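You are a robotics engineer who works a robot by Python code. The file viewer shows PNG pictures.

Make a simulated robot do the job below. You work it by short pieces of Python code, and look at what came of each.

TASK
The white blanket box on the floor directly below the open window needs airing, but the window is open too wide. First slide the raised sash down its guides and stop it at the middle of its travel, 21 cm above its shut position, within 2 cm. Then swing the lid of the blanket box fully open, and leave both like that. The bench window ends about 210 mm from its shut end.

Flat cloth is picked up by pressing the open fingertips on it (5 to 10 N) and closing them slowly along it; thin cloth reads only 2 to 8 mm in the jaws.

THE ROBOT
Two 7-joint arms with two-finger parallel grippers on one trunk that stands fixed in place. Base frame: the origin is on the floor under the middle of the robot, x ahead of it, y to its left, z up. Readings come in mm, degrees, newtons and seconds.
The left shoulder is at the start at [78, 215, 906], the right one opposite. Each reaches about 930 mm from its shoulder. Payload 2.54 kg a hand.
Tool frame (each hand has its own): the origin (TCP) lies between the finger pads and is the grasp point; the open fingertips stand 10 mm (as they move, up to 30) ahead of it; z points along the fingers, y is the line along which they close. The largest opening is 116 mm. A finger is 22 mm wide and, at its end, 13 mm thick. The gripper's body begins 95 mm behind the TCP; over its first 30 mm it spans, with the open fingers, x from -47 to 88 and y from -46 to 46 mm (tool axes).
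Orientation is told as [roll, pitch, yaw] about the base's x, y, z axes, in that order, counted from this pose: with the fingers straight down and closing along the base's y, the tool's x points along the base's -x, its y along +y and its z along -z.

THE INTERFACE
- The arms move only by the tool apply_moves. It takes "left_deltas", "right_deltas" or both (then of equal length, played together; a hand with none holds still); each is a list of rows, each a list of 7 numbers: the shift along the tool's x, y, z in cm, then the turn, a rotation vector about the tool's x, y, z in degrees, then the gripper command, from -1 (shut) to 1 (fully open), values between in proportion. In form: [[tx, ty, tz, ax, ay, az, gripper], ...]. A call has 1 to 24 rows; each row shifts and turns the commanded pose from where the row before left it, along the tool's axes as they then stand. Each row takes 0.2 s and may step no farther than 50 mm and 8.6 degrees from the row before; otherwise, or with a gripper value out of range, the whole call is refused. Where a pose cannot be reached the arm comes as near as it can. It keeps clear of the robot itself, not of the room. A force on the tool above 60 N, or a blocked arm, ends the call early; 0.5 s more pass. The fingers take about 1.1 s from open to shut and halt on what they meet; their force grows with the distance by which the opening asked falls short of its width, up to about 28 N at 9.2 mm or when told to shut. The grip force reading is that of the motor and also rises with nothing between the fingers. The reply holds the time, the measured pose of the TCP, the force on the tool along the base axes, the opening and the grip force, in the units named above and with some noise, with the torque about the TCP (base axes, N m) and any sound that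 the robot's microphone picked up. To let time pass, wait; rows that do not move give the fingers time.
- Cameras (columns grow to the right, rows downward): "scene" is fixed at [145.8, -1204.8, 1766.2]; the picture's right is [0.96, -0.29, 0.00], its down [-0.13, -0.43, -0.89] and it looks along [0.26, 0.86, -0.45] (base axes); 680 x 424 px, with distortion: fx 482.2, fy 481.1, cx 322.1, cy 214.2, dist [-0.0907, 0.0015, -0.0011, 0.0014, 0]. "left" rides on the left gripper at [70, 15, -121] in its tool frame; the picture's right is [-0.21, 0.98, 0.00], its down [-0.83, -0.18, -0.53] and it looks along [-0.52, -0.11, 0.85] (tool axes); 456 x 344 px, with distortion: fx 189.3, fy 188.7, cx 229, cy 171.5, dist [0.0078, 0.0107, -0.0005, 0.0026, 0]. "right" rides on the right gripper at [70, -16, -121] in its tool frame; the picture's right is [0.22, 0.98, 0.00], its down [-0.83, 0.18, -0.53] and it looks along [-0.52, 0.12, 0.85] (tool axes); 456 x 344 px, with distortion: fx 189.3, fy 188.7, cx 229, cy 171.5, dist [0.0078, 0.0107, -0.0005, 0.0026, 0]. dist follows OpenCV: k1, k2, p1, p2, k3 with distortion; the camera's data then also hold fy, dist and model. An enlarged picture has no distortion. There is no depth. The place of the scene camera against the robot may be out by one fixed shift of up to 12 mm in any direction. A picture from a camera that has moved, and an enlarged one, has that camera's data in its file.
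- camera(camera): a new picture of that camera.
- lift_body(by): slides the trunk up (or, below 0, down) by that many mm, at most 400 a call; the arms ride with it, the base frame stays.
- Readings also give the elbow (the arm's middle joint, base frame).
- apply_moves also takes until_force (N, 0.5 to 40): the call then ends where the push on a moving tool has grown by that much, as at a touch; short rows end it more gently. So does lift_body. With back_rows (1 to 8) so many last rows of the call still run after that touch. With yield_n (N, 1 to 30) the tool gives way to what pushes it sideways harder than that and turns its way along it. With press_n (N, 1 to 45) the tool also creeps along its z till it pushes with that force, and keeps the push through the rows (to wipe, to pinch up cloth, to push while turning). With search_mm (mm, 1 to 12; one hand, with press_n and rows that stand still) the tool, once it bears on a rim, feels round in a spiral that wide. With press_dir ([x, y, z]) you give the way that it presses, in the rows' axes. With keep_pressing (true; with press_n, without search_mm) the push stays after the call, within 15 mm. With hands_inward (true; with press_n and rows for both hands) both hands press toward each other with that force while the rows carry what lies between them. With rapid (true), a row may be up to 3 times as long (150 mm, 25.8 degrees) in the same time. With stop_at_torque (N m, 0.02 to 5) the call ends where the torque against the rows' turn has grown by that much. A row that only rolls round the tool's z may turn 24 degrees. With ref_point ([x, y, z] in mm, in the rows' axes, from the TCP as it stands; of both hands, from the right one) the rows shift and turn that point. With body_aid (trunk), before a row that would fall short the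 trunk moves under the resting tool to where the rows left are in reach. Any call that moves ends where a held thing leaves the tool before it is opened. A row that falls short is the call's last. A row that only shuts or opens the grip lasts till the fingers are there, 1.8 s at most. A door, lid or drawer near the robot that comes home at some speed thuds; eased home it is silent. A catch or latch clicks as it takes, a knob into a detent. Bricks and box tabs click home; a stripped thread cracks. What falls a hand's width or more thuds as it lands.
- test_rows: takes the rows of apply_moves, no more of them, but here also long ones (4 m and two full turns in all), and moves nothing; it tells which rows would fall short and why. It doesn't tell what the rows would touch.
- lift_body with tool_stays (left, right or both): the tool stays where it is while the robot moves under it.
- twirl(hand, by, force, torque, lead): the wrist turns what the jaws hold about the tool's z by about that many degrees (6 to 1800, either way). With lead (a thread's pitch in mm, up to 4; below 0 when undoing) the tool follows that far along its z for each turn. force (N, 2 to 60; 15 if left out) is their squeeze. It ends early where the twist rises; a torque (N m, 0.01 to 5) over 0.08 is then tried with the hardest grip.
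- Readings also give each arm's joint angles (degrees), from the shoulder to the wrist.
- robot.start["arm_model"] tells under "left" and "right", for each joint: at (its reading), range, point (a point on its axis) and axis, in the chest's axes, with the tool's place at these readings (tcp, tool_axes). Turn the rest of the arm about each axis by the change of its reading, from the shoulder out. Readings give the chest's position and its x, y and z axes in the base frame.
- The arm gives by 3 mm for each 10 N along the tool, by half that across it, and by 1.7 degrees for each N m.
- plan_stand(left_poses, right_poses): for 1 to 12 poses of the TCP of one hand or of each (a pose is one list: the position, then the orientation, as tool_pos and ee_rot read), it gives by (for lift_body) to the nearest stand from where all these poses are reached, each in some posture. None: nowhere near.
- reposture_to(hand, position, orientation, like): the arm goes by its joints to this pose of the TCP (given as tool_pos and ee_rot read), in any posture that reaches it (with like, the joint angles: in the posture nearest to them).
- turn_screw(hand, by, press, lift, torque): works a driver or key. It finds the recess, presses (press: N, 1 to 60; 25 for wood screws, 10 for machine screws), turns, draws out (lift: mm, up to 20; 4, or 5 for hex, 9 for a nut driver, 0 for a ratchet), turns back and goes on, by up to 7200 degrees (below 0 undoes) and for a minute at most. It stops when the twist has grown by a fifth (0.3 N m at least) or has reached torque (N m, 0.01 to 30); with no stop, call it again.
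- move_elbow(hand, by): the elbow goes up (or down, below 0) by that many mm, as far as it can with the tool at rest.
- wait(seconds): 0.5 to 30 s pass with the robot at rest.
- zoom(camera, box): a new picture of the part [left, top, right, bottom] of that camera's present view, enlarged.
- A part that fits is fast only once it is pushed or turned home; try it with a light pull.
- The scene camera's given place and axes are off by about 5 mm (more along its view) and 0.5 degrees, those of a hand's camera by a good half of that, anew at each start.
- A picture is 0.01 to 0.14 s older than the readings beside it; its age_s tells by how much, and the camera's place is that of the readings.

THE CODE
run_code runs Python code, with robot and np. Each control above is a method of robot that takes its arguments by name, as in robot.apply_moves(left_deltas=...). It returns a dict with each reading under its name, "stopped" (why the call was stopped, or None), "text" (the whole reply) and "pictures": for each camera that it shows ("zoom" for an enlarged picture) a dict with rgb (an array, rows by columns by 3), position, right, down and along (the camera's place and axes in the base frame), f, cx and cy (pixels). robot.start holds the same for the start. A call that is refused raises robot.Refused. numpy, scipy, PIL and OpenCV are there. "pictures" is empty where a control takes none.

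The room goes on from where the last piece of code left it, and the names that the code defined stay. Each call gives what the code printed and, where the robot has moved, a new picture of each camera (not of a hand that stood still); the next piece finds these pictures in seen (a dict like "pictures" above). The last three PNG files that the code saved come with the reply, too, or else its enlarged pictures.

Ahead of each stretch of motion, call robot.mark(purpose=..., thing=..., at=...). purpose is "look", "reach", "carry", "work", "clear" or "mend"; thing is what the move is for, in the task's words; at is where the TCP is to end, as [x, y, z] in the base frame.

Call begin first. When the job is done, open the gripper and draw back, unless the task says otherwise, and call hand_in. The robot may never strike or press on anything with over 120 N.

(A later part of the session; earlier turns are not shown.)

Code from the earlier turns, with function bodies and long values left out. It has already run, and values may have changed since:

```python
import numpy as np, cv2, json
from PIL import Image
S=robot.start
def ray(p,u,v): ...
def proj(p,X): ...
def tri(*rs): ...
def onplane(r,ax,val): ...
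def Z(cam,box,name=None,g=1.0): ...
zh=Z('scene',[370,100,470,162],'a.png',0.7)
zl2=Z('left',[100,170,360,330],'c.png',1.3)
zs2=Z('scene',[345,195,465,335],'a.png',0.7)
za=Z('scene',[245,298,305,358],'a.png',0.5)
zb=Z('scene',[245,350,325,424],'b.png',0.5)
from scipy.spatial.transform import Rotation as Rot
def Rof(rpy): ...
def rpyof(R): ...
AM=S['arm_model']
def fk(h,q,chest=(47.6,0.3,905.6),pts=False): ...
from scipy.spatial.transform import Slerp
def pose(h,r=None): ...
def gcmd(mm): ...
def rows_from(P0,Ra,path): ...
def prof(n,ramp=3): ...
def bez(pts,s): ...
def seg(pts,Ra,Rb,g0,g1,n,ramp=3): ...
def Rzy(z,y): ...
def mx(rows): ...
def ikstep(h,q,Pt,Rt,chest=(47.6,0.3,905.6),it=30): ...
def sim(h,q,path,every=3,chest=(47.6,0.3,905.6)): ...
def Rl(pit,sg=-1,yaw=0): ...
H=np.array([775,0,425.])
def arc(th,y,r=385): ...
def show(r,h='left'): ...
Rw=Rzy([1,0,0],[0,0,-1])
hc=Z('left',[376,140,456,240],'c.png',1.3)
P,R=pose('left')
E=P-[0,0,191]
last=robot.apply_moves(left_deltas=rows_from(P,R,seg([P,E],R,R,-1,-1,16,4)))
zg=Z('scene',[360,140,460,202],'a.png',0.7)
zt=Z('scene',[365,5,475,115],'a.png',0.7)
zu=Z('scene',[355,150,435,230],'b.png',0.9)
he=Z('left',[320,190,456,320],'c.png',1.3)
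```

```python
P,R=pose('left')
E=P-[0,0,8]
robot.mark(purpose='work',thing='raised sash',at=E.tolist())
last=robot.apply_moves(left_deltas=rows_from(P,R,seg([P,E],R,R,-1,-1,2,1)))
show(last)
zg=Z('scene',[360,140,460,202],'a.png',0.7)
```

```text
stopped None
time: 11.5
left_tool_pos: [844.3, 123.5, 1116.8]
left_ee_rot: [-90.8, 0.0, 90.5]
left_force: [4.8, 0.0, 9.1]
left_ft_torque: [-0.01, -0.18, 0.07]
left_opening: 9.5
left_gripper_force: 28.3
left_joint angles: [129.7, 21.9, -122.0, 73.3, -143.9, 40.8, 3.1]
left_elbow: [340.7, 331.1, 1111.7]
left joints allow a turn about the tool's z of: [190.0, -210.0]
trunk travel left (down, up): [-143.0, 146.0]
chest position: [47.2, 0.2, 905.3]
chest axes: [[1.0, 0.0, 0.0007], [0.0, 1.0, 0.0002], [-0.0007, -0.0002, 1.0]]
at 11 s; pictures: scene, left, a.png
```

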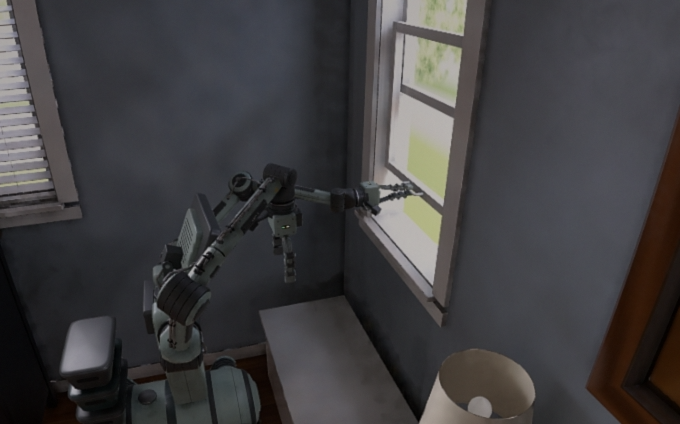

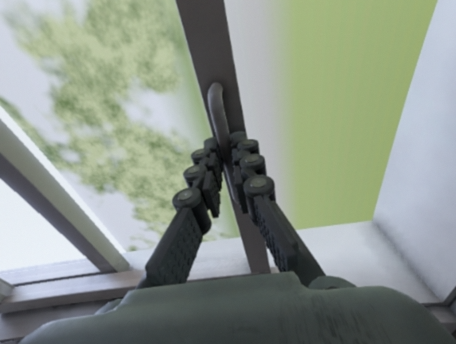

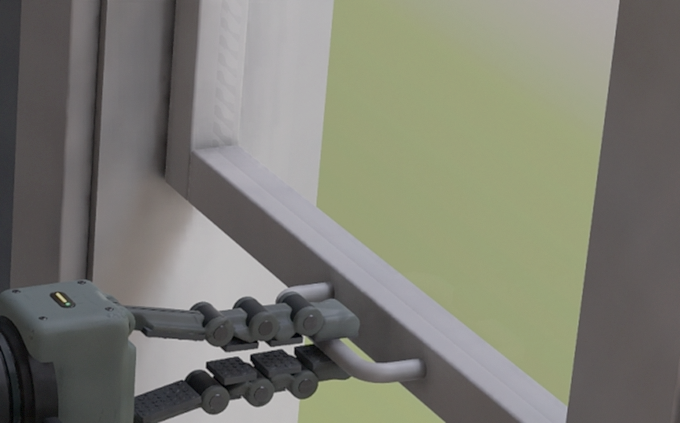

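```python
print('sash bl',onplane(ray(zg,166,180),1,387))
print('lid thick',onplane(ray(za,231,92),1,497),onplane(ray(za,229,104),1,497))
print('left wall floor',onplane(ray(zb,240,22),2,0),onplane(ray(zb,66,58),2,0))
b1=Z('scene',[110,320,280,424],'a.png',0.6)
b2=Z('right',[225,0,385,120],'b.png',0.7)
SL=S['pictures']['left']
Image.fromarray(SL['rgb'][0:120,50:250]).resize((800,480),Image.BICUBIC).save('c.png')
```

```text
sash bl [ 881.1  387.  1102.2]
lid thick [372.9 497.  438.2] [371.1 497.  429.1]
left wall floor [418.9 693.5   0. ] [254.7 694.    0. ]
at 11 s; pictures: a.png, b.png, c.png
```

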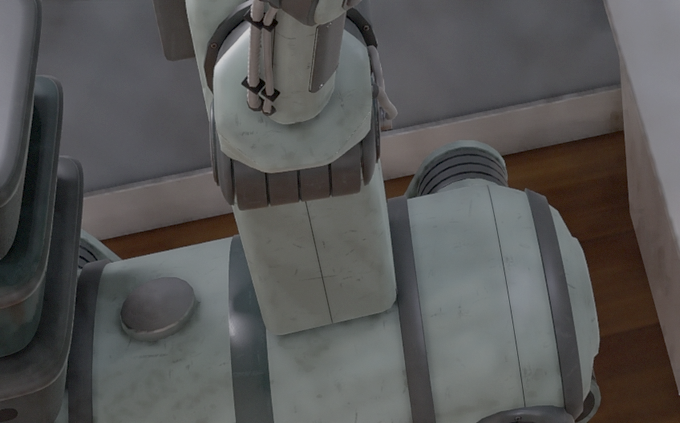

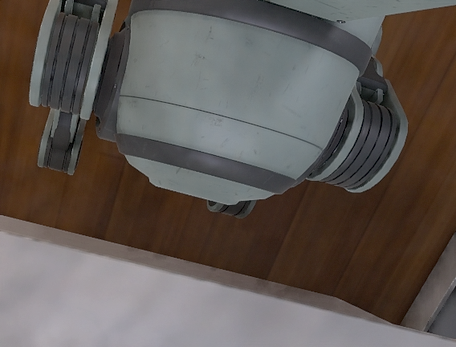

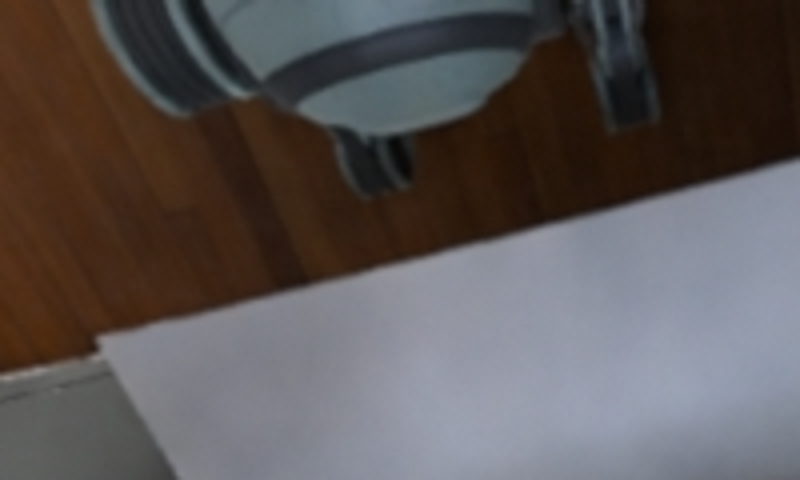

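```python
SR=S['pictures']['right'];SS=S['pictures']['scene']
print('right hip front',tri(ray(b2,35,105),ray(SL,94,29)))
print('left hip top',onplane(ray(b1,465,141),1,270),onplane(ray(b1,507,170),1,270))
print('column foot',onplane(ray(b1,335,322),1,-60))
print('nightstand corner',tri(ray(SR,169,59),ray(SL,77,89)))
for zz in (850,900,950,1000): print('shade',zz,[onplane(ray(SS,u,v),2,zz) for u,v in ((440,375),(475,349),(535,390))])
for zz in (700,750,800,900,950): print('shade R',zz,[onplane(ray(SR,u,v),2,zz) for u,v in ((30,141),(84,165),(22,275))])
P,R=pose('right')
for y in (-215,-300,-345):
  for pit in (20,30,40):
   for sg in (1,-1):
    Rr=Rl(pit,sg)
    Rm=Slerp([0,1],Rot.from_matrix([R,Rr]))
    path=[([400,-240,900],Rm(.2).as_matrix(),0),([390,(y*2-240)/3,680],Rm(.6).as_matrix(),0),([355,y,520],Rr,0),([355,y,435],Rr,0)]+[(arc(t,y),Rl(pit+t*.35,sg),0) for t in (0,15,30,45,60,75,95)]
    print(y,pit,sg,robot.test_rows(right_deltas=rows_from(P,R,path))['text'])
```

```text
right hip front (array([ 237.5, -211.9,  444.4]), [1.6, 1.6])
left hip top [193.8 270.  424.1] [232.9 270.  373.2]
column foot [ 61.9 -60.  560.9]
nightstand corner (array([ 378. , -468.5,  338.3]), [13.0, 13.0])
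shade 850 [array([ 697.9, -428.7,  850. ]), array([ 837.7, -372.1,  850. ]), array([ 899.3, -551. ,  850. ])]
shade 900 [array([ 667.7, -471.1,  900. ]), array([ 800. , -417.5,  900. ]), array([ 858.2, -586.7,  900. ])]
shade 950 [array([ 637.6, -513.4,  950. ]), array([ 762.2, -462.9,  950. ]), array([ 817.1, -622.4,  950. ])]
shade 1000 [array([ 607.5, -555.8, 1000. ]), array([ 724.4, -508.4, 1000. ]), array([ 775.9, -658. , 1000. ])]
shade R 700 [array([ 645.8, -774.8,  700. ]), array([ 702. , -634.4,  700. ]), array([ 1450.1, -1044.8,   700. ])]
shade R 750 [array([ 612.9, -725. ,  750. ]), array([ 663.9, -597.5,  750. ]), array([1343.5, -970.3,  750. ])]
shade R 800 [array([ 579.9, -675.3,  800. ]), array([ 625.8, -560.5,  800. ]), array([1236.9, -895.8,  800. ])]
shade R 900 [array([ 514. , -575.7,  900. ]), array([ 549.6, -486.7,  900. ]), array([1023.7, -746.8,  900. ])]
shade R 950 [array([ 481., -526.,  950.]), array([ 511.5, -449.8,  950. ]), array([ 917.1, -672.3,  950. ])]
-215 20 1 right hand would fall short: row 2, 3, 4, 5, 6, 7, 8, 9, 11 (row 2: joint 4 at its end (1 is at the shoulder); short by 120.0 mm and 24.0 degrees; another posture of the arm reaches the last pose; with body_aid the robot looks for a place from which the rows are in reach)
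-215 20 -1 right hand would fall short: row 2, 3, 4, 5, 6, 7, 8, 9, 11 (row 2: joint 4 at its end (1 is at the shoulder); short by 128.0 mm and 25.0 degrees; another posture of the arm reaches the last pose; with body_aid the robot looks for a place from which the rows are in reach)
-215 30 1 right hand would fall short: row 2, 3, 4, 5, 6, 7, 8, 11 (row 2: joint 4 at its end (1 is at the shoulder); short by 106.0 mm and 20.0 degrees; another posture of the arm reaches the last pose; with body_aid the robot looks for a place from which the rows are in reach)
-215 30 -1 right hand would fall short: row 2, 3, 4, 5, 6, 7, 8, 11 (row 2: joint 4 at its end (1 is at the shoulder); short by 113.0 mm and 22.0 degrees; another posture of the arm reaches the last pose; with body_aid the robot looks for a place from which the rows are in reach)
-215 40 1 right hand would fall short: row 2, 3, 4, 5, 6, 7, 8, 11 (row 2: joint 4 at its end (1 is at the shoulder); short by 89.0 mm and 16.0 degrees; another posture of the arm reaches the last pose; with body_aid the robot looks for a place from which the rows are in reach)
-215 40 -1 right hand would fall short: row 2, 3, 4, 5, 6, 7, 8, 11 (row 2: joint 4 at its end (1 is at the shoulder); short by 96.0 mm and 17.0 degrees; another posture of the arm reaches the last pose; with body_aid the robot looks for a place from which the rows are in reach)
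-300 20 1 right hand would fall short: row 2, 3, 4, 5, 6, 7, 8 (row 2: joint 4 at its end (1 is at the shoulder); short by 111.0 mm and 22.0 degrees; another posture of the arm reaches the last pose; with body_aid the robot looks for a place from which the rows are in reach)
-300 20 -1 right hand would fall short: row 2, 3, 4, 5, 6, 7, 8, 9 (row 2: joint 4 at its end (1 is at the shoulder); short by 132.0 mm and 26.0 degrees; another posture of the arm reaches the last pose; with body_aid the robot looks for a place from which the rows are in reach)
-300 30 1 right hand would fall short: row 2, 3, 4, 5, 6, 7, 8 (row 2: joint 4 at its end (1 is at the shoulder); short by 94.0 mm and 18.0 degrees; another posture of the arm reaches the last pose; with body_aid the robot looks for a place from which the rows are in reach)
-300 30 -1 right hand would fall short: row 2, 3, 4, 5, 6, 7, 8, 11 (row 2: joint 4 at its end (1 is at the shoulder); short by 118.0 mm and 22.0 degrees; another posture of the arm reaches the last pose; with body_aid the robot looks for a place from which the rows are in reach)
-300 40 1 right hand would fall short: row 2, 3, 4, 5, 6, 7 (row 2: joint 4 at its end (1 is at the shoulder); short by 73.0 mm and 13.0 degrees; another posture of the arm reaches the last pose; with body_aid the robot looks for a place from which the rows are in reach)
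-300 40 -1 right hand would fall short: row 2, 3, 4, 5, 6, 7, 8, 11 (row 2: joint 4 at its end (1 is at the shoulder); short by 100.0 mm and 18.0 degrees; another posture of the arm reaches the last pose; with body_aid the robot looks for a place from which the rows are in reach)
-345 20 1 right hand would fall short: row 2, 3, 4, 5, 6, 7 (row 2: joint 4 at its end (1 is at the shoulder); short by 102.0 mm and 20.0 degrees; another posture of the arm reaches the last pose; with body_aid the robot looks for a place from which the rows are in reach)
-345 20 -1 right hand would fall short: row 2, 3, 4, 5, 6, 7, 8, 9 (row 2: joint 4 at its end (1 is at the shoulder); short by 136.0 mm and 26.0 degrees; another posture of the arm reaches the last pose; with body_aid the robot looks for a place from which the rows are in reach)
-345 30 1 right hand would fall short: row 2, 3, 4, 5, 6, 7 (row 2: joint 4 at its end (1 is at the shoulder); short by 82.0 mm and 14.0 degrees; another posture of the arm reaches the last pose; with body_aid the robot looks for a place from which the rows are in reach)
-345 30 -1 right hand would fall short: row 2, 3, 4, 5, 6, 7, 8, 11 (row 2: joint 4 at its end (1 is at the shoulder); short by 122.0 mm and 22.0 degrees; another posture of the arm reaches the last pose; with body_aid the robot looks for a place from which the rows are in reach)
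-345 40 1 right hand would fall short: row 2, 3, 4 (row 2: joint 4 at its end (1 is at the shoulder); short by 54.0 mm and 9.0 degrees; another posture of the arm reaches the last pose; with body_aid the robot looks for a place from which the rows are in reach)
-345 40 -1 right hand would fall short: row 2, 3, 4, 5, 6, 7, 8, 11 (row 2: joint 4 at its end (1 is at the shoulder); short by 101.0 mm and 18.0 degrees; another posture of the arm reaches the last pose; with body_aid the robot looks for a place from which the rows are in reach)
at 11 s; pictures: scene
```

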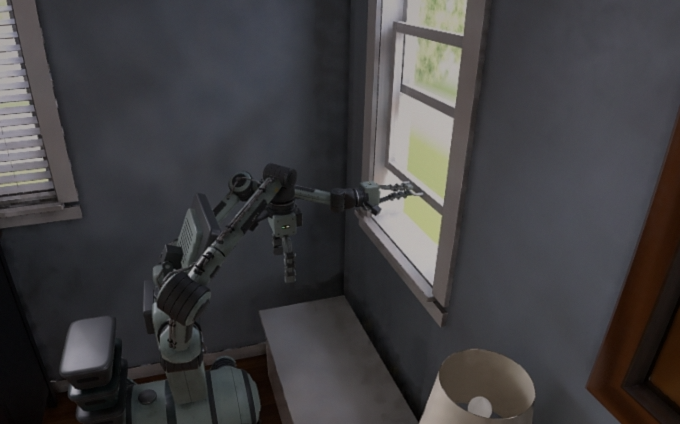

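```python
from scipy.optimize import least_squares
def rv(a,t):
    K=np.array([[0,-a[2],a[1]],[a[2],0,-a[0]],[-a[1],a[0],0]]);return np.eye(3)+np.sin(t)*K+(1-np.cos(t))*K@K
MM={h:dict(ax=[np.array(a)/np.linalg.norm(a) for a in AM[h]['axis']],pt=[np.array(p) for p in AM[h]['point']],at=np.array(AM[h]['at']),tcp=np.array(AM[h]['tcp']),T=np.array(AM[h]['tool_axes']).T,rg=np.array(AM[h]['range'])) for h in AM}
CH=np.array([47.6,0.3,905.6])
def fkj(h,q,chest=CH):
    m=MM[h];R=np.eye(3);t=np.array(chest,float);P=[];A=[]
    for i in range(7):
        p=m['pt'][i];P.append(R@p+t);A.append(R@m['ax'][i])
        Ri=rv(m['ax'][i],np.radians(q[i]-m['at'][i]));t=t+R@(p-Ri@p);R=R@Ri
    X=R@m['tcp']+t;A=np.array(A);P=np.array(P)
    J=np.vstack([np.cross(A,X-P).T,300*A.T])*np.pi/180
    return X,R@m['T'],P,J
def ik(h,q,Pt,Rt,chest=CH,it=60):
    q=np.array(q,float);rg=MM[h]['rg']
    for _ in range(it):
        X,R,P,J=fkj(h,q,chest)
        e=np.r_[Pt-X,Rot.from_matrix(Rt@R.T).as_rotvec()*300]
        if np.linalg.norm(e)<0.3:break
        W=np.ones(7)
        for k in range(3):
            Jw=J*W;dq=W*(Jw.T@np.linalg.solve(Jw@Jw.T+0.02*np.eye(6),e))
            bad=((q+dq>rg[:,1])&(dq>0))|((q+dq<rg[:,0])&(dq<0))
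            if not bad.any():break
            W[bad]=0.02
        q=np.clip(q+dq*min(1,20/np.abs(dq).max()),rg[:,0],rg[:,1])
    return q,np.linalg.norm(e),P
rng=np.random.default_rng(0)
def sols(h,Pt,Rt,n=60,chest=CH):
    rg=MM[h]['rg'];out=[]
    for _ in range(n):
        q,e,P=ik(h,rng.uniform(rg[:,0],rg[:,1]),np.array(Pt,float),Rt,chest)
        if e<0.5: out.append((q,P[3]))
    return sorted(out,key=lambda a:(a[0][5]>0,a[0][1]))
for h,y,sg in (('right',-320,1),('left',380,-1)):
    print(h)
    for q,el in sols(h,[365,y,440],Rl(30,sg)): print(q,el)
```

```text
right
[  59.4  -22.4  143.2  121.3   19.  -107.   -45.4] [352.  -92.5 724.9]
[-33.3 -21.2  35.6 121.3  58.2 -44.7  22.1] [-90.1 -99.1 620.3]
[  62.   -18.9  146.7  121.3   15.3 -108.3  -49.9] [ 365.4 -111.9  734. ]
[-35.3 -18.3  32.8 121.3  58.1 -41.7  24.8] [-102.7 -114.9  622.1]
[-42.   -6.   23.1 121.3  54.7 -29.6  38.5] [-142.2 -186.1  634.1]
[-42.5  -4.7  22.2 121.3  53.9 -28.5  40.1] [-145.  -193.5  635.6]
[-42.6  -4.6  22.1 121.3  53.8 -28.4  40.4] [-145.3 -194.3  635.9]
[-49.1  19.7   7.8 121.3   4.7 -13.4 106.6] [-157.7 -335.5  675.5]
[-50.1  36.4  -1.7 121.3 -42.9 -19.8 165.4] [-126.  -421.7  709.2]
[-49.9  39.6  -3.8 121.3 -47.3 -22.2 172. ] [-116.3 -437.   716.2]
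[-49.9  39.6  -3.8 121.3 -47.3 -22.2 172. ] [-116.3 -437.   716.2]
[-49.9  39.6  -3.8 121.3 -47.3 -22.2 172. ] [-116.3 -437.   716.2]
[ -37.3   65.2  -30.1  121.3  -58.2  -44.7 -158. ] [  -3.2 -528.1  771. ]
[  60.2   67.7 -144.3  121.3  -51.   -74.5 -134. ] [ 194.  -534.2  820.3]
[  55.4   69.9 -138.1  121.3  -52.   -72.2 -135.9] [ 178.5 -538.8  818. ]
[ -27.5   70.2  -42.9  121.3  -57.9  -50.1 -153.4] [  30.  -539.4  782.4]
[ -26.6   70.5  -44.   121.3  -57.9  -50.5 -153.1] [  32.4 -540.   783.1]
[  44.7   72.9 -125.3  121.3  -53.5  -68.5 -138.9] [ 152.7 -544.5  813.5]
[  43.4   73.2 -123.7  121.3  -53.6  -68.1 -139.2] [ 149.9 -545.   813. ]
[   2.2   75.4  -77.3  121.3  -56.4  -58.8 -146.5] [  86.2 -548.4  798.6]
[  20.8   75.6  -98.1  121.3  -55.4  -62.7 -143.4] [ 112.9 -548.7  805.2]
[ 155.4  108.8  133.5  121.3  -57.8  -51.3 -152.4] [  37.5 -541.3  784.8]
[ 154.9  109.   134.1  121.3  -57.8  -51.1 -152.6] [  36.3 -541.   784.4]
[ -32.3  -22.4   36.9  121.3 -121.8   46.  -159. ] [-84.1 -92.2 619.7]
[ -32.4  -22.3   36.7  121.3 -121.8   45.8 -158.9] [-84.8 -93.  619.8]
[ -34.2  -19.9   34.3  121.3 -121.8   43.3 -156.7] [ -95.9 -106.   621.1]
[ -40.5   -9.3   25.4  121.3 -123.8   32.7 -145.6] [-133.8 -166.5  630.2]
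[ -48.2   14.7   10.6  121.3 -157.6   14.7  -94.6] [-161.1 -306.8  666. ]
[ -48.3   15.1   10.4  121.3 -158.9   14.5  -93. ] [-161.  -309.2  666.8]
[-49.8  40.6  -4.4 121.3 131.6  22.9  -6.3] [-113.4 -441.1  718.1]
[  59.7   68.  -143.6  121.3  128.9   74.2   45.7] [ 192.  -534.8  820.2]
[  55.4   69.9 -138.1  121.3  128.    72.2   44.1] [ 178.4 -538.8  818.1]
[-26.7  70.5 -43.9 121.3 122.1  50.4  26.9] [  32.2 -540.   783.1]
[  45.7   72.8 -126.4  121.3  126.6   68.8   41.3] [ 154.5 -544.2  813.9]
[  36.9   74.3 -116.2  121.3  125.8   66.4   39.4] [ 137.9 -546.7  810.7]
[  35.9   74.4 -115.1  121.3  125.7   66.1   39.2] [ 136.2 -546.9  810.3]
[  35.3   74.5 -114.5  121.3  125.6   66.    39.1] [ 135.2 -547.   810.1]
[  6.5  75.6 -82.1 121.3 123.8  59.7  34.2] [  92.4 -548.7  800.3]
[  6.9  75.6 -82.6 121.3 123.8  59.8  34.3] [  92.9 -548.7  800.4]
[166.2 106.3 120.8 121.3 122.8  54.8  30.4] [  60.2 -545.7  791.6]
[154.7 109.  134.4 121.3 122.2  51.   27.4] [  35.7 -540.9  784.3]
[149.3 111.  141.1 121.3 121.9  48.6  25.4] [  20.9 -536.8  779.5]
[148.  111.7 142.8 121.3 121.9  47.9  24.9] [  16.5 -535.4  778. ]
[145.9 112.8 145.5 121.3 121.8  46.8  23.9] [   9.5 -533.   775.6]
[145.5 113.  146.  121.3 121.8  46.5  23.7] [   8.1 -532.5  775.1]
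left
[-21.3 -21.5  51.9 117.1  60.4 -58.8  16.8] [-31.4 101.5 592.4]
[-27.2 -16.7  45.3 117.1  62.3 -52.2  21.2] [-64.8 128.5 597.2]
[  56.2  -14.8  136.9  117.1   14.2 -109.2  -41.8] [353.5 139.3 703.1]
[-30.4 -13.3  41.5 117.1  63.2 -48.   24. ] [-83.5 147.5 601.7]
[-30.5 -13.2  41.4 117.1  63.3 -47.9  24.1] [-84.  148.1 601.8]
[-34.8  -8.   36.2 117.1  64.2 -41.7  28.5] [-107.9  178.5  610.4]
[-36.9  -5.   33.6 117.1  64.4 -38.2  31. ] [-119.3  196.   616.1]
[-39.5  -0.8  30.4 117.1  64.4 -33.7  34.7] [-131.9  220.5  624.6]
[-41.8   3.4  27.4 117.1  63.7 -29.3  38.8] [-141.8  245.1  633.8]
[-44.3   8.5  23.9 117.1  61.8 -24.1  44.8] [-150.3  275.3  646. ]
[-49.1  21.1  16.5 117.1  44.8 -12.7  71. ] [-155.1  346.9  678.8]
[-50.5  25.7  14.  117.1  28.1  -9.8  90.9] [-151.8  371.3  691.2]
[-51.1  28.   12.8 117.1  15.8  -8.9 104.9] [-149.   383.5  697.6]
[-51.9  31.5  10.9 117.1  -6.2  -8.6 129.2] [-143.6  401.6  707.4]
[-53.4  39.6   6.5 117.1 -43.4 -12.4 172. ] [-126.1  440.1  729.9]
[ -42.9   74.1  -25.9  117.1  -64.   -43.5 -142.3] [ 19.7 549.5 816.8]
[ -40.5   75.3  -29.1  117.1  -63.8  -44.8 -141.4] [ 26.9 551.3 819.4]
[ -38.4   76.2  -31.9  117.1  -63.6  -45.8 -140.8] [ 32.8 552.7 821.6]
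[  57.1   78.6 -138.1  117.1  -59.   -62.7 -129.5] [138.6 555.8 848.5]
[  54.2   79.2 -134.7  117.1  -59.3  -61.9 -129.9] [134.  556.4 847.7]
[  48.9   80.  -128.7  117.1  -59.7  -60.8 -130.7] [126.7 557.3 846.3]
[  -6.6   81.5  -68.2  117.1  -62.1  -53.  -135.9] [ 76.9 558.7 835. ]
[  30.8   81.6 -108.7  117.1  -60.7  -57.9 -132.6] [107.9 558.8 842.5]
[  26.1   81.8 -103.5  117.1  -60.9  -57.3 -133.1] [103.8 559.  841.6]
[  25.3   81.9 -102.7  117.1  -60.9  -57.2 -133.1] [103.1 559.  841.4]
[  16.6   82.   -93.2  117.1  -61.2  -56.1 -133.9] [ 96.  559.2 839.8]
[ 166.7   99.   119.1  117.1  -62.3  -52.  -136.5] [ 70.6 558.3 833.2]
[ 146.2  102.3  142.5  117.1  -63.3  -47.5 -139.6] [ 42.7 554.7 824.8]
[ 142.5  103.5  147.   117.1  -63.6  -46.2 -140.5] [ 35.  553.2 822.3]
[ -20.3  -22.2   53.   117.1 -120.    59.8 -163.8] [-25.9  97.7 592. ]
[ -38.7   -2.1   31.4  117.1 -115.6   35.2 -146.5] [-128.2  212.8  621.8]
[ -49.9   23.8   15.1  117.1 -143.8   10.9  -98.5] [-153.4  361.2  685.9]
[ -50.9   27.5   13.   117.1 -161.6    9.1  -78.1] [-149.6  381.1  696.3]
[ -51.    27.9   12.8  117.1 -163.7    9.   -75.8] [-149.1  382.9  697.3]
[-52.3  33.4   9.9 117.1 162.4   9.  -38. ] [-140.2  410.9  712.7]
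[-52.7  35.2   8.9 117.1 153.2   9.7 -27.6] [-136.6  419.5  717.6]
[-54.3  47.7   1.9 117.1 122.4  18.9  11.7] [-101.7  474.5  752.1]
[-45.1  72.7 -22.8 117.1 115.8  42.1  36.7] [ 11.5 547.1 813.8]
[-33.9  77.6 -37.4 117.1 116.7  47.4  40.4] [ 42.4 554.6 824.7]
[  52.8   79.5 -133.1  117.1  120.6   61.6   49.8] [131.9 556.7 847.3]
[-16.2  80.7 -57.6 117.1 117.5  51.5  43.1] [ 67.5 558.  832.4]
[-14.8  80.8 -59.1 117.1 117.6  51.7  43.3] [ 68.9 558.1 832.7]
[ -9.9  81.2 -64.5 117.1 117.8  52.5  43.8] [ 73.8 558.5 834.1]
[  4.8  81.9 -80.5 117.1 118.3  54.6  45.2] [ 86.6 559.1 837.5]
[142.9 103.4 146.6 117.1 116.4  46.3  39.6] [ 35.6 553.3 822.4]
at 11 s; pictures: none, as the robot has not moved
```

```python
print('stool left end',onplane(ray(zs2,187,47),2,891),'left wall stool',onplane(ray(SS,81,205),1,690),onplane(ray(SS,81,217),1,690))
q0=np.array(last['left_joint angles'])
qa,e,_=ik('left',q0,np.array([770,124,1108.]),Rw)
for sg,j7 in ((-1,-129),(1,50)):
    qb,e,_=ik('left',[30,81,-109,117,-60,-58,j7],np.array([350,360,500.]),Rl(30,sg));print(qb,e)
    for s in np.linspace(0,1,7):
        X,R,P,J=fkj('left',qa+(qb-qa)*s);print(round(s,2),X,np.round(R[:,2]*100),np.round(R[:,0]*100),P[3])
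    q=qb
    for t in (0,15,30,45,60,75,95):
        q,e,P=ik('left',q,arc(t,360),Rl(30,sg));print('  ',t,q,round(e,1),P[3])
```

```text
stool left end [790.6 456.8 891. ] left wall stool [-281.6  690.   959.7] [-292.6  690.   907.6]
[  31.8   89.3 -108.5  129.7  -58.4  -58.6 -139.4] 0.02562955468391836
0.0 [ 769.9  123.9 1108.1] [100.  -0.   0.] [  -0. -100.    0.] [ 302.   372.1 1124.6]
0.17 [753.3 104.  864.1] [ 85. -31. -43.] [-34. -94.   1.] [ 329.2  423.7 1032.8]
0.33 [666.1  83.5 707. ] [ 60. -61. -52.] [-59. -78.  23.] [316.2 469.2 944.5]
0.5 [578.2  90.1 629.1] [ 52. -76. -38.] [-64. -65.  41.] [269.8 507.1 877. ]
0.67 [513.9 141.5 583.6] [ 66. -70. -26.] [-55. -69.  46.] [203.9 536.2 842.6]
0.83 [449.2 237.5 537.3] [ 85. -42. -31.] [-31. -88.  36.] [136.2 555.7 845.8]
1.0 [350. 360. 500.] [ 87.   0. -50.] [   0. -100.   -0.] [ 84.5 565.  882.5]
   0 [  32.5   76.6 -107.8  114.8  -56.1  -57.9 -135.9] 0.3 [126.1 551.3 818.1]
   15 [  39.4   90.2 -104.5  130.7  -47.3  -51.5 -146. ] 0.0 [ 85.1 565.4 888.7]
   30 [  47.8   99.7  -94.1  139.7  -24.5  -42.6 -162.1] 0.0 [ 47.7 563.7 930.8]
   45 [  14.   103.8  -41.7  138.9    2.1  -39.4 -171.4] 0.2 [ 75.1 558.4 977.6]
   60 [ -15.7  114.1   -2.1  128.5   19.8  -34.2 -172. ] 0.0 [ 135.3  535.  1037.3]
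   75 [ -30.6  127.9   12.7  111.8   29.8  -25.2 -169.6] 0.1 [ 205.7  488.7 1083.7]
   95 [ -47.7  146.9   16.3   81.9   42.4   -9.2 -168. ] 0.2 [ 309.7  401.7 1090.8]
[  31.8   89.3 -108.5  129.7  -58.4  -58.6   40.6] 0.024399970150108346
0.0 [ 769.9  123.9 1108.1] [100.  -0.   0.] [  -0. -100.    0.] [ 302.   372.1 1124.6]
0.17 [753.3 103.9 864.1] [ 85. -31. -43.] [ -9. -88.  46.] [ 329.2  423.7 1032.8]
0.33 [666.1  83.3 707. ] [ 60. -61. -52.] [ 18. -54.  83.] [316.2 469.2 944.4]
0.5 [578.2  89.9 629.2] [ 52. -76. -38.] [56. -3. 83.] [269.9 507.  876.9]
0.67 [513.9 141.4 583.6] [ 66. -70. -26.] [71. 49. 50.] [203.9 536.2 842.5]
0.83 [449.2 237.4 537.3] [ 85. -42. -31.] [48. 87. 13.] [136.2 555.7 845.7]
1.0 [350. 360. 500.] [ 87.   0. -50.] [ -0. 100.   0.] [ 84.6 565.  882.3]
   0 [  32.4   76.5 -107.8  114.8  -56.1  -57.9   44. ] 0.3 [126.1 551.3 818. ]
   15 [  39.3   90.2 -104.5  130.7  -47.3  -51.5   34. ] 0.0 [ 85.2 565.4 888.6]
   30 [ 47.7  99.6 -94.1 139.7 -24.6 -42.6  17.9] 0.0 [ 47.9 563.7 930.8]
   45 [ 52.5  99.  -75.9 138.9   9.9 -40.4  -5.4] 0.0 [ 52.5 564.1 931. ]
   60 [ 57.2  88.1 -62.4 128.6  35.3 -46.5 -27. ] 0.0 [107.4 564.5 897.4]
   75 [ 63.2  72.6 -57.3 111.8  44.9 -52.8 -42.4] 0.0 [190.4 544.2 860.8]
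   95 [ 71.5  52.1 -58.2  81.9  48.1 -50.9 -58.4] 0.0 [297.6 481.  843.2]
at 11 s; pictures: none, as the robot has not moved
```

```python
Pc=np.array([842.8,123,1108.]);Rc=Rw
def arc(th,y,r=385): return np.array([H[0]-r*np.cos(np.radians(th)),y,H[2]+r*np.sin(np.radians(th))])
for y in (330,380,430):
 for pit in (15,25):
  for sg,j7 in ((-1,-129),(1,50)):
    qb,e,_=ik('left',[30,81,-109,117,-60,-58,j7],np.array([335,y,480.]),Rl(pit,sg))
    path=[(np.array([770,124,1108.]),Rw,0)]
    for s in np.linspace(0,1,9)[1:]:
        X,R,P,J=fkj('left',qa+(qb-qa)*s);path.append((X,R,0))
    path+=[([340,y,440],Rl(pit,sg),0)]+[(arc(t,y),Rl(pit,sg),0) for t in (0,15,30,45,60,75,95)]
    print(y,pit,sg,robot.test_rows(left_deltas=rows_from(Pc,Rc,path))['text'])
  Rr=Rl(pit,-1)
  path=[(np.array([770,124,1108.]),Rw,0)]+seg([[770,124,1108.],[680,200,900],[600,y,620],[335,y,480]],Rw,Rr,0,0,8,1)+[([340,y,440],Rr,0)]+[(arc(t,y),Rr,0) for t in (0,15,30,45,60,75,95)]
  print(y,pit,'cart',robot.test_rows(left_deltas=rows_from(Pc,Rc,path))['text'])
```

```text
330 15 -1 every row is in reach
330 15 1 every row is in reach
330 15 cart left hand would fall short: row 4, 5, 6, 7, 8, 9, 10, 11, 12, 13, 14, 15 (row 4: joint 5 at its end (1 is at the shoulder); short by 99.0 mm and 1.0 degrees; another posture of the arm reaches the last pose; with body_aid the robot looks for a place from which the rows are in reach)
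330 25 -1 every row is in reach
330 25 1 every row is in reach
330 25 cart left hand would fall short: row 4, 5, 6, 7, 8, 9, 10, 11, 12, 13 (row 4: joint 5 at its end (1 is at the shoulder); short by 61.0 mm and 1.0 degrees; another posture of the arm reaches the last pose; with body_aid the robot looks for a place from which the rows are in reach)
380 15 -1 every row is in reach
380 15 1 every row is in reach
380 15 cart left hand would fall short: row 4, 5, 6, 7, 8, 9, 10, 11, 12, 13 (row 4: joint 5 at its end (1 is at the shoulder); short by 104.0 mm and 1.0 degrees; another posture of the arm reaches the last pose; with body_aid the robot looks for a place from which the rows are in reach)
380 25 -1 every row is in reach
380 25 1 every row is in reach
380 25 cart left hand would fall short: row 4, 5, 6, 7, 8 (row 4: joint 5 at its end (1 is at the shoulder); short by 62.0 mm and 1.0 degrees; another posture of the arm reaches the last pose; with body_aid the robot looks for a place from which the rows are in reach)
430 15 -1 every row is in reach
430 15 1 every row is in reach
430 15 cart left hand would fall short: row 4, 5, 6, 7, 8, 9 (row 4: joint 5 at its end (1 is at the shoulder); short by 116.0 mm and 1.0 degrees; another posture of the arm reaches the last pose; with body_aid the robot looks for a place from which the rows are in reach)
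430 25 -1 every row is in reach
430 25 1 every row is in reach
430 25 cart left hand would fall short: row 4, 5, 6 (row 4: joint 5 at its end (1 is at the shoulder); short by 63.0 mm and 1.0 degrees; another posture of the arm reaches the last pose; with body_aid the robot looks for a place from which the rows are in reach)
at 11 s; pictures: scene
```

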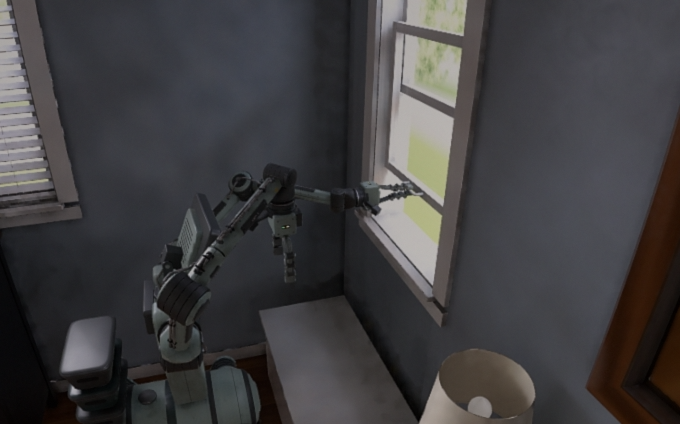

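```python
E=np.array([775,123,1116.])
robot.mark(purpose='clear',thing='handle of the sash',at=E.tolist())
U=Pc+[0,0,8]
path=[(U,Rw,-1),(U,Rw,gcmd(64))]+seg([U,E],Rw,Rw,gcmd(64),gcmd(64),4,2)
last=robot.apply_moves(left_deltas=rows_from(Pc,Rw,path))
show(last)
zg=Z('scene',[360,140,460,202],'a.png',0.7)
P,R=pose('left')
Y=380
def topath(P,R,yawb,n,Y=380,pit=25):
    sl=Slerp([0,1],Rot.from_matrix([R,Rl(pit)]))
    pts=[P,[660,130,860],[520,230,600],[330,Y-20,620],[334,Y,470]]
    return [(bez(pts,s),Rot.from_euler('z',-yawb*np.sin(np.pi*s),degrees=True).as_matrix()@sl(min(1,np.sin(np.pi/2*min(1,s*1.6)))).as_matrix(),gcmd(64)) for s in prof(n,2)]
for yb in (20,30,40,50):
    path=topath(P,R,yb,15)+[([390,Y,444],Rl(25),0)]+[(arc(t,Y),Rl(25),0) for t in (15,30,45,60,75,95)]
    print(yb,robot.test_rows(left_deltas=rows_from(P,R,path))['text'],mx(rows_from(P,R,topath(P,R,yb,24))))
```

```text
stopped None
time: 13.7
left_tool_pos: [773.4, 123.2, 1117.8]
left_ee_rot: [-90.2, -0.3, 90.3]
left_force: [0.5, 0.5, -0.4]
left_ft_torque: [-0.02, 0.01, 0.02]
left_opening: 63.6
left_gripper_force: 0.0
left_joint angles: [136.6, 28.4, -122.0, 90.2, -143.9, 49.0, 5.4]
left_elbow: [303.1, 364.8, 1128.7]
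left joints allow a turn about the tool's z of: [200.0, -210.0]
trunk travel left (down, up): [-143.0, 146.0]
chest position: [47.6, 0.3, 905.6]
chest axes: [[1.0, 0.0, 0.0001], [0.0, 1.0, -0.0001], [-0.0001, 0.0001, 1.0]]
20 every row is in reach (np.float64(5.031453351665527), np.float64(3.905583801218045))
30 left hand would fall short: row 8, 11, 12, 13, 14, 15, 16, 17, 18, 19 (row 8: joint 5 at its end (1 is at the shoulder); short by 45.0 mm and 2.0 degrees; another posture of the arm reaches the last pose; with body_aid the robot looks for a place from which the rows are in reach) (np.float64(5.031453351665528), np.float64(4.959001876157505))
40 left hand would fall short: row 11, 12, 13, 14, 15, 16, 17, 18 (row 11: joint 3, 7 at its end (1 is at the shoulder); short by 13.0 mm and 2.0 degrees; another posture of the arm reaches the last pose; with body_aid the robot looks for a place from which the rows are in reach) (np.float64(5.031453351665527), np.float64(6.134946724383226))
50 left hand would fall short: row 11, 12, 13, 14, 15, 16, 17, 18 (row 11: joint 3, 7 at its end (1 is at the shoulder); short by 13.0 mm and 2.0 degrees; another posture of the arm reaches the last pose; with body_aid the robot looks for a place from which the rows are in reach) (np.float64(5.031453351665528), np.float64(7.37503895920934))
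at 14 s; pictures: scene, left, a.png
```

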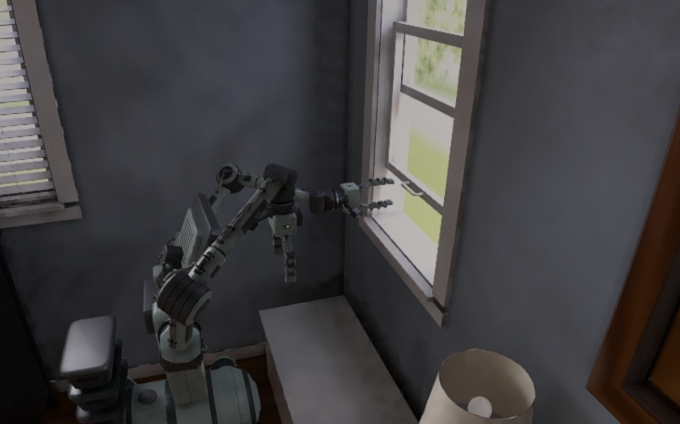

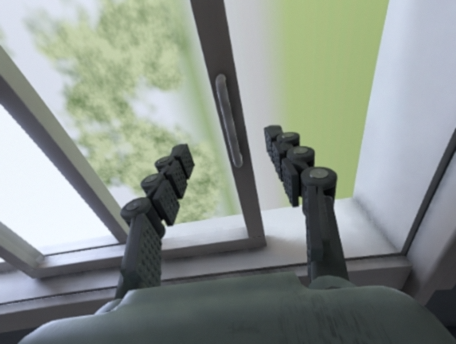

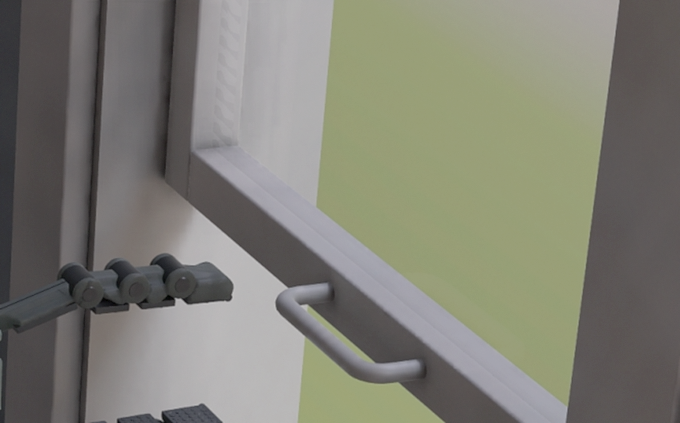

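```python
print('sash bl',onplane(ray(zg,166,181),1,387))
def handpts(X,R,op=64):
    pts=[]
    for sy in (-1,1):
        for sx in (-1,1):
            pts+=[[sx*11,sy*op/2,25],[sx*11,sy*(op/2+13),25],[sx*14,sy*(op/2+24),0],[sx*14,sy*(op/2+26),-50],[47*sx,sy*46,-95],[47*sx,sy*46,-180]]
        pts+=[[95,sy*46,-95],[95,sy*46,-140]]
    return X+np.array(pts)@R.T
def boxd(pts,lo,hi):
    d=np.maximum(np.maximum(np.array(lo)-pts,pts-np.array(hi)),0);return np.linalg.norm(d,axis=1).min()
qa=np.array(last['left_joint angles'])
for seed in ([30,81,-109,117,-60,-58,45],[60,80,-138,117,-60,-58,45],[0,81,-75,117,-60,-58,45]):
    qb,e,_=ik('left',seed,np.array([320,380,520.]),Rl(25,1));print(qb,e)
    for s in np.linspace(0,1,17):
        X,R,P,J=fkj('left',qa+(qb-qa)*s);hp=handpts(X,R)
        print('  ',round(s,2),X,'stool',round(boxd(hp,[798,-220,815],[900,470,892])),'lid',round(boxd(hp,[378,-400,0],[780,500,443])),'elbow',P[3],'wrist',P[5])
```

```text
sash bl [ 881.1  387.  1101.6]
[  27.5   93.1 -111.1  129.3  -70.8  -64.5   48.9] 0.18876435059071833
   0.0 [ 773.9  123.2 1115.9] stool 170 lid 615 elbow [ 302.4  366.8 1127.9] wrist [ 538.9  122.1 1115.7]
   0.06 [ 783.5  119.7 1013.9] stool 70 lid 514 elbow [ 318.3  388.7 1092.5] wrist [ 554.3  145.4 1058.6]
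   0.12 [775.4 114.  919.7] stool 11 lid 423 elbow [ 327.8  409.6 1055.8] wrist [ 561.4  168.  1000.5]
   0.19 [753.4 107.2 836.9] stool 0 lid 344 elbow [ 330.9  429.6 1018.9] wrist [560.4 189.8 942.6]
   0.25 [721.7 100.9 767.2] stool 39 lid 280 elbow [327.6 448.5 983. ] wrist [551.5 210.7 886.2]
   0.31 [684.8  96.5 711. ] stool 103 lid 233 elbow [318.4 466.3 949.3] wrist [535.  230.8 832.5]
   0.38 [646.1  95.4 667.5] stool 145 lid 200 elbow [303.7 482.9 918.8] wrist [511.6 249.9 782.5]
   0.44 [608.5  98.8 634.7] stool 179 lid 162 elbow [284.3 498.1 892.4] wrist [482.  268.1 737.3]
   0.5 [573.7 107.7 610. ] stool 222 lid 130 elbow [261.2 512.  871. ] wrist [447.1 285.2 697.7]
   0.56 [542.2 122.8 591. ] stool 272 lid 104 elbow [235.2 524.3 855.1] wrist [407.9 301.2 664.3]
   0.62 [513.5 144.4 575.5] stool 318 lid 82 elbow [207.6 535.2 845.1] wrist [365.6 316.2 637.5]
   0.69 [486.3 172.3 561.7] stool 353 lid 64 elbow [179.5 544.5 841.1] wrist [321.2 329.9 617.7]
   0.75 [458.9 206.2 548.8] stool 387 lid 50 elbow [152.2 552.1 843.2] wrist [275.9 342.5 604.9]
   0.81 [429.7 245.1 537.1] stool 412 lid 39 elbow [126.6 558.1 850.9] wrist [230.7 353.8 599.1]
   0.88 [397.2 288.  527.3] stool 442 lid 30 elbow [104.  562.4 863.9] wrist [186.9 363.8 599.9]
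   0.94 [360.6 333.5 521. ] stool 475 lid 29 elbow [ 85.2 565.  881.4] wrist [145.3 372.6 606.9]
   1.0 [319.9 380.  520.1] stool 510 lid 60 elbow [ 71.1 565.8 902.7] wrist [106.9 380.  619.4]
[  58.6   94.6 -140.8  129.3  -71.5  -62.    47.9] 0.0014143177138431278
   0.0 [ 773.9  123.2 1115.9] stool 170 lid 615 elbow [ 302.4  366.8 1127.9] wrist [ 538.9  122.1 1115.7]
   0.06 [ 783.5  131.6 1023.9] stool 79 lid 524 elbow [ 311.8  389.5 1099.8] wrist [ 553.   151.4 1065.2]
   0.12 [778.  137.  936.5] stool 9 lid 439 elbow [ 316.9  411.1 1070.9] wrist [ 559.8  179.6 1012.9]
   0.19 [759.8 140.  856.9] stool 0 lid 363 elbow [ 317.5  431.8 1041.7] wrist [559.4 206.3 960. ]
   0.25 [732.1 141.2 787.2] stool 19 lid 298 elbow [ 313.6  451.3 1013. ] wrist [551.6 231.6 907.7]
   0.31 [698.  141.9 728.8] stool 79 lid 246 elbow [305.4 469.5 985.5] wrist [536.8 255.1 856.9]
   0.38 [660.7 143.2 681.6] stool 138 lid 208 elbow [293.2 486.4 959.8] wrist [515.3 276.8 808.9]
   0.44 [622.9 146.3 644.8] stool 165 lid 177 elbow [277.2 501.9 936.6] wrist [487.6 296.6 764.5]
   0.5 [586.6 152.6 616.8] stool 205 lid 140 elbow [257.8 515.8 916.3] wrist [454.6 314.4 724.6]
   0.56 [552.9 163.2 595.7] stool 253 lid 112 elbow [235.7 528.1 899.6] wrist [416.9 330.  690. ]
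   0.62 [521.8 178.8 579.2] stool 304 lid 90 elbow [211.4 538.8 886.8] wrist [375.6 343.6 661.1]
   0.69 [492.8 200.1 565.7] stool 341 lid 71 elbow [185.5 547.7 878.1] wrist [331.6 354.9 638.3]
   0.75 [464.3 227.2 553.6] stool 380 lid 56 elbow [158.6 554.9 873.8] wrist [285.9 364.1 622. ]
   0.81 [434.5 259.8 542.4] stool 407 lid 44 elbow [131.6 560.3 874. ] wrist [239.6 371.1 612.1]
   0.88 [401.5 296.9 532.4] stool 436 lid 35 elbow [105.  563.8 878.6] wrist [193.7 376.1 608.6]
   0.94 [363.7 337.5 524.4] stool 470 lid 31 elbow [ 79.7 565.4 887.6] wrist [149.2 379.  611.1]
   1.0 [320. 380. 520.] stool 510 lid 60 elbow [ 56.1 565.2 900.6] wrist [107.  380.  619.3]
[ -5.7  93.  -78.8 129.3 -70.3 -66.2  49.5] 0.2672703804971299
   0.0 [ 773.9  123.2 1115.9] stool 170 lid 615 elbow [ 302.4  366.8 1127.9] wrist [ 538.9  122.1 1115.7]
   0.06 [ 783.4  108.5 1003.9] stool 61 lid 505 elbow [ 324.7  388.3 1084.3] wrist [ 555.5  139.9 1052. ]
   0.12 [772.1  93.  903.9] stool 16 lid 408 elbow [ 337.8  409.  1038.6] wrist [562.6 158.  988.2]
   0.19 [746.   78.8 819.4] stool 4 lid 328 elbow [341.7 428.7 992.7] wrist [560.5 176.5 925.6]
   0.25 [711.   68.1 751.3] stool 54 lid 268 elbow [336.7 447.5 948.8] wrist [549.8 195.1 865.6]
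   0.31 [672.4  62.3 698.8] stool 123 lid 226 elbow [323.5 465.2 908.5] wrist [530.9 213.9 809.4]
   0.38 [634.1  62.9 659.4] stool 154 lid 193 elbow [303.2 481.7 873.4] wrist [504.9 232.7 758. ]
   0.44 [598.4  70.7 630. ] stool 192 lid 154 elbow [277.4 497.  845. ] wrist [472.6 251.3 712.5]
   0.5 [566.1  85.9 607.5] stool 240 lid 123 elbow [247.6 510.8 824.1] wrist [435.2 269.6 673.6]
   0.56 [536.8 108.5 589. ] stool 293 lid 97 elbow [215.9 523.3 811.2] wrist [393.9 287.3 641.9]
   0.62 [509.3 137.6 572.7] stool 330 lid 76 elbow [184.  534.3 806.4] wrist [350.  304.4 617.8]
   0.69 [482.2 172.3 557.8] stool 366 lid 59 elbow [153.8 543.7 809.5] wrist [305.1 320.5 601.4]
   0.75 [453.9 211.3 544.2] stool 391 lid 45 elbow [127.2 551.5 819.6] wrist [260.3 335.5 592.4]
   0.81 [423.6 253.1 532.6] stool 418 lid 34 elbow [105.6 557.7 835.7] wrist [217.1 349.1 590.6]
   0.88 [390.8 296.2 524. ] stool 448 lid 28 elbow [ 90.3 562.1 856.2] wrist [176.5 361.1 595.1]
   0.94 [356.  338.9 519.5] stool 479 lid 29 elbow [ 82.1 564.9 879.5] wrist [139.5 371.5 605.1]
   1.0 [319.9 379.9 520.1] stool 510 lid 60 elbow [ 81.3 565.9 903.7] wrist [106.9 380.  619.4]
at 14 s; pictures: none, as the robot has not moved
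```

```python
def resample(dense,dmax=44,amax=8.3,ramp=1):
    c=[0]
    for (Pa,Ra,_),(Pb,Rb,_) in zip(dense,dense[1:]):
        c.append(c[-1]+max(np.linalg.norm(np.array(Pb)-Pa)/dmax,np.degrees(Rot.from_matrix(Ra.T@Rb).magnitude())/amax))
    c=np.array(c);n=int(np.ceil(c[-1]))
    while np.diff(np.r_[0,prof(n,ramp)]).max()*c[-1]>1:n+=1
    return [dense[int(np.argmin(abs(c-s*c[-1])))] for s in prof(n,ramp)]
P0,R0m=pose('left')
qs,e,_=ik('left',qa,P0,R0m)
T1=np.array([322,380,520.])
qb,e,_=ik('left',[30,81,-109,117,-60,-58,45],T1,Rl(25,1))
def jp(s):
    q=qs+(qb-qs)*s
    q[3]=qs[3]+(qb[3]-qs[3])*(1-(1-s)**2.6)
    q[1]=qs[1]+(qb[1]-qs[1])*(1-(1-s)**1.6)
    return q
for s in np.linspace(0,1,17):
    X,R,P,J=fkj('left',jp(s));hp=handpts(X,R)
    print('  ',round(s,2),X,np.round(R[:,2]*100),'stool',round(boxd(hp,[798,-220,815],[900,470,892])),'lid',round(boxd(hp,[378,-400,0],[780,500,443])),'elbow',P[3])
dense=[(*fkj('left',jp(s))[:2],gcmd(64)) for s in np.linspace(0,1,2000)]
pathA=resample(dense,46,8.45);print(len(pathA),mx(rows_from(P0,R0m,pathA)))
print(robot.test_rows(left_deltas=rows_from(P0,R0m,pathA)[:24])['text'])
tail=[(T1,Rl(25,1),0),([335,Y,468],Rl(25,1),0),([390,Y,444],Rl(25,1),0)]+[(arc(t,Y)+[10,0,25],Rl(25+t*.15,1),0) for t in (15,30,45,60,75,95)]
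print(robot.test_rows(left_deltas=rows_from(P0,R0m,pathA[1:-1:2]+tail))['text'])
```

```text
0.0 [ 773.4  123.2 1117.8] [100.   1.   0.] stool 171 lid 617 elbow [ 301.8  366.8 1128.5]
   0.06 [ 769.5  121.3 1000.2] [ 97. -13. -21.] stool 59 lid 501 elbow [ 312.3  400.7 1088.5]
   0.12 [743.9 115.8 898.8] [ 89. -27. -38.] stool 26 lid 403 elbow [ 314.4  431.1 1047.9]
   0.19 [704.5 108.8 816.9] [ 78. -41. -48.] stool 45 lid 325 elbow [ 308.6  458.  1008.7]
   0.25 [658.6 102.2 754.8] [ 67. -53. -52.] stool 100 lid 270 elbow [295.8 481.4 972.5]
   0.31 [612.3  98.1 710.5] [ 58. -64. -51.] stool 161 lid 236 elbow [277.3 501.3 940.8]
   0.38 [570.   98.1 680.5] [ 52. -72. -46.] stool 212 lid 214 elbow [254.5 517.9 914.4]
   0.44 [534.2 103.3 660.5] [ 51. -77. -39.] stool 239 lid 185 elbow [228.8 531.4 894. ]
   0.5 [505.5 114.7 646.3] [ 53. -79. -32.] stool 272 lid 164 elbow [201.9 542.1 879.7]
   0.56 [482.9 132.5 634.4] [ 58. -77. -26.] stool 309 lid 144 elbow [175.2 550.3 871.3]
   0.62 [464.7 156.9 622.1] [ 65. -73. -22.] stool 351 lid 126 elbow [149.9 556.3 868.2]
   0.69 [448.2 187.2 607.9] [ 73. -65. -21.] stool 371 lid 109 elbow [127.2 560.5 869.7]
   0.75 [431.  222.5 591.4] [ 81. -55. -22.] stool 386 lid 92 elbow [107.8 563.2 874.7]
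   0.81 [410.8 261.5 573.2] [ 87. -42. -26.] stool 408 lid 75 elbow [ 92.4 564.8 882. ]
   0.88 [386.3 302.3 554.5] [ 91. -29. -31.] stool 436 lid 58 elbow [ 81.1 565.5 890.2]
   0.94 [356.6 342.9 536.5] [ 92. -14. -37.] stool 470 lid 45 elbow [ 74.1 565.8 897.8]
   1.0 [321.9 380.  520.1] [ 91.  -0. -42.] stool 509 lid 58 elbow [ 71.3 565.8 902.4]
29 (np.float64(4.4930863719684355), np.float64(8.256734432738538))
every row is in reach
every row is in reach
at 14 s; pictures: scene
```

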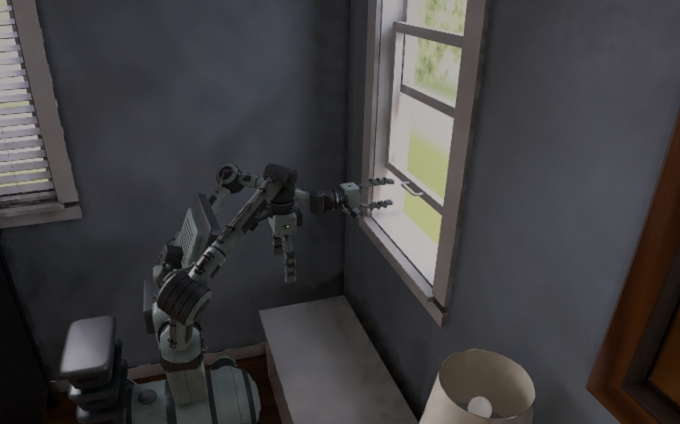

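```python
def dpath(s):
    X,R=fkj('left',jp(s))[:2]
    b=(s/0.1)*np.exp(1-s/0.1)*(1-s)
    return (X+[-36*b,0,0],R,gcmd(64))
dense=[dpath(s) for s in np.linspace(0,1,2000)]
pathA=resample(dense,46,8.45);rowsA=rows_from(P0,R0m,pathA);print(len(pathA),mx(rowsA))
cs=min(boxd(handpts(X,R),[798,-220,815],[900,470,892]) for X,R,_ in dense[::10]);print('stool',cs,pathA[23][0])
t1=robot.test_rows(left_deltas=rowsA[:24])['text'];t2=robot.test_rows(left_deltas=rows_from(P0,R0m,pathA[1:-1:2]+tail))['text'];print(t1,t2)
if 'every row' in t1 and 'every row' in t2 and cs>45:
    robot.mark(purpose='reach',thing='lid of the blanket box',at=pathA[23][0].tolist())
    last=robot.apply_moves(left_deltas=rowsA[:24]);show(last)
```

```text
29 (np.float64(4.50370619780265), np.float64(8.288465859311744))
stool 47.14943147470234 [421.4 241.4 582.6]
every row is in reach every row is in reach
stopped None
time: 19.0
left_tool_pos: [420.6, 241.1, 584.0]
left_ee_rot: [75.8, 11.8, -123.5]
left_force: [0.3, 0.3, 0.0]
left_ft_torque: [0.04, 0.01, 0.0]
left_opening: 63.6
left_gripper_force: 0.1
left_joint angles: [48.3, 87.8, -109.9, 128.7, -87.0, -38.9, 40.1]
left_elbow: [95.4, 562.2, 877.0]
left joints allow a turn about the tool's z of: [210.0, -130.0]
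trunk travel left (down, up): [-143.0, 146.0]
chest position: [47.6, 0.3, 905.1]
chest axes: [[1.0, 0.0, 0.0], [0.0, 1.0, 0.0], [0.0, 0.0, 1.0]]
at 19 s; pictures: scene, left
```

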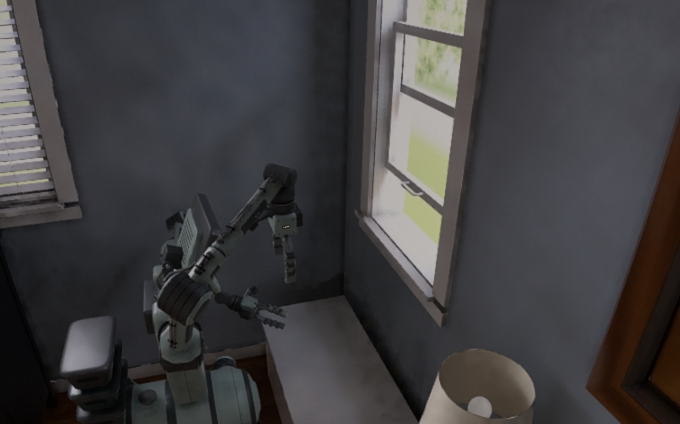

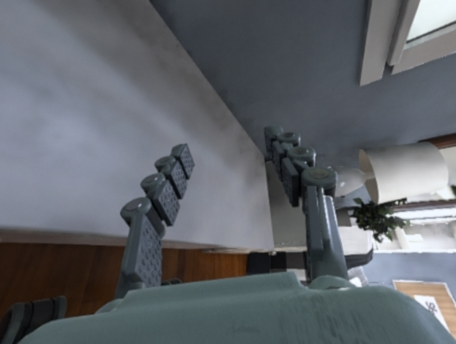

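```python
L2=seen['left'];print(L2['position'])
ea=Z('left',[0,190,130,288],'a.png',0.6)
eb=Z('left',[200,205,300,280],'b.png',0.6)
ec=Z('left',[140,0,300,170],'c.png',0.7)
```

```text
[358.2 355.  642.8]
at 19 s; pictures: a.png, b.png, c.png
```

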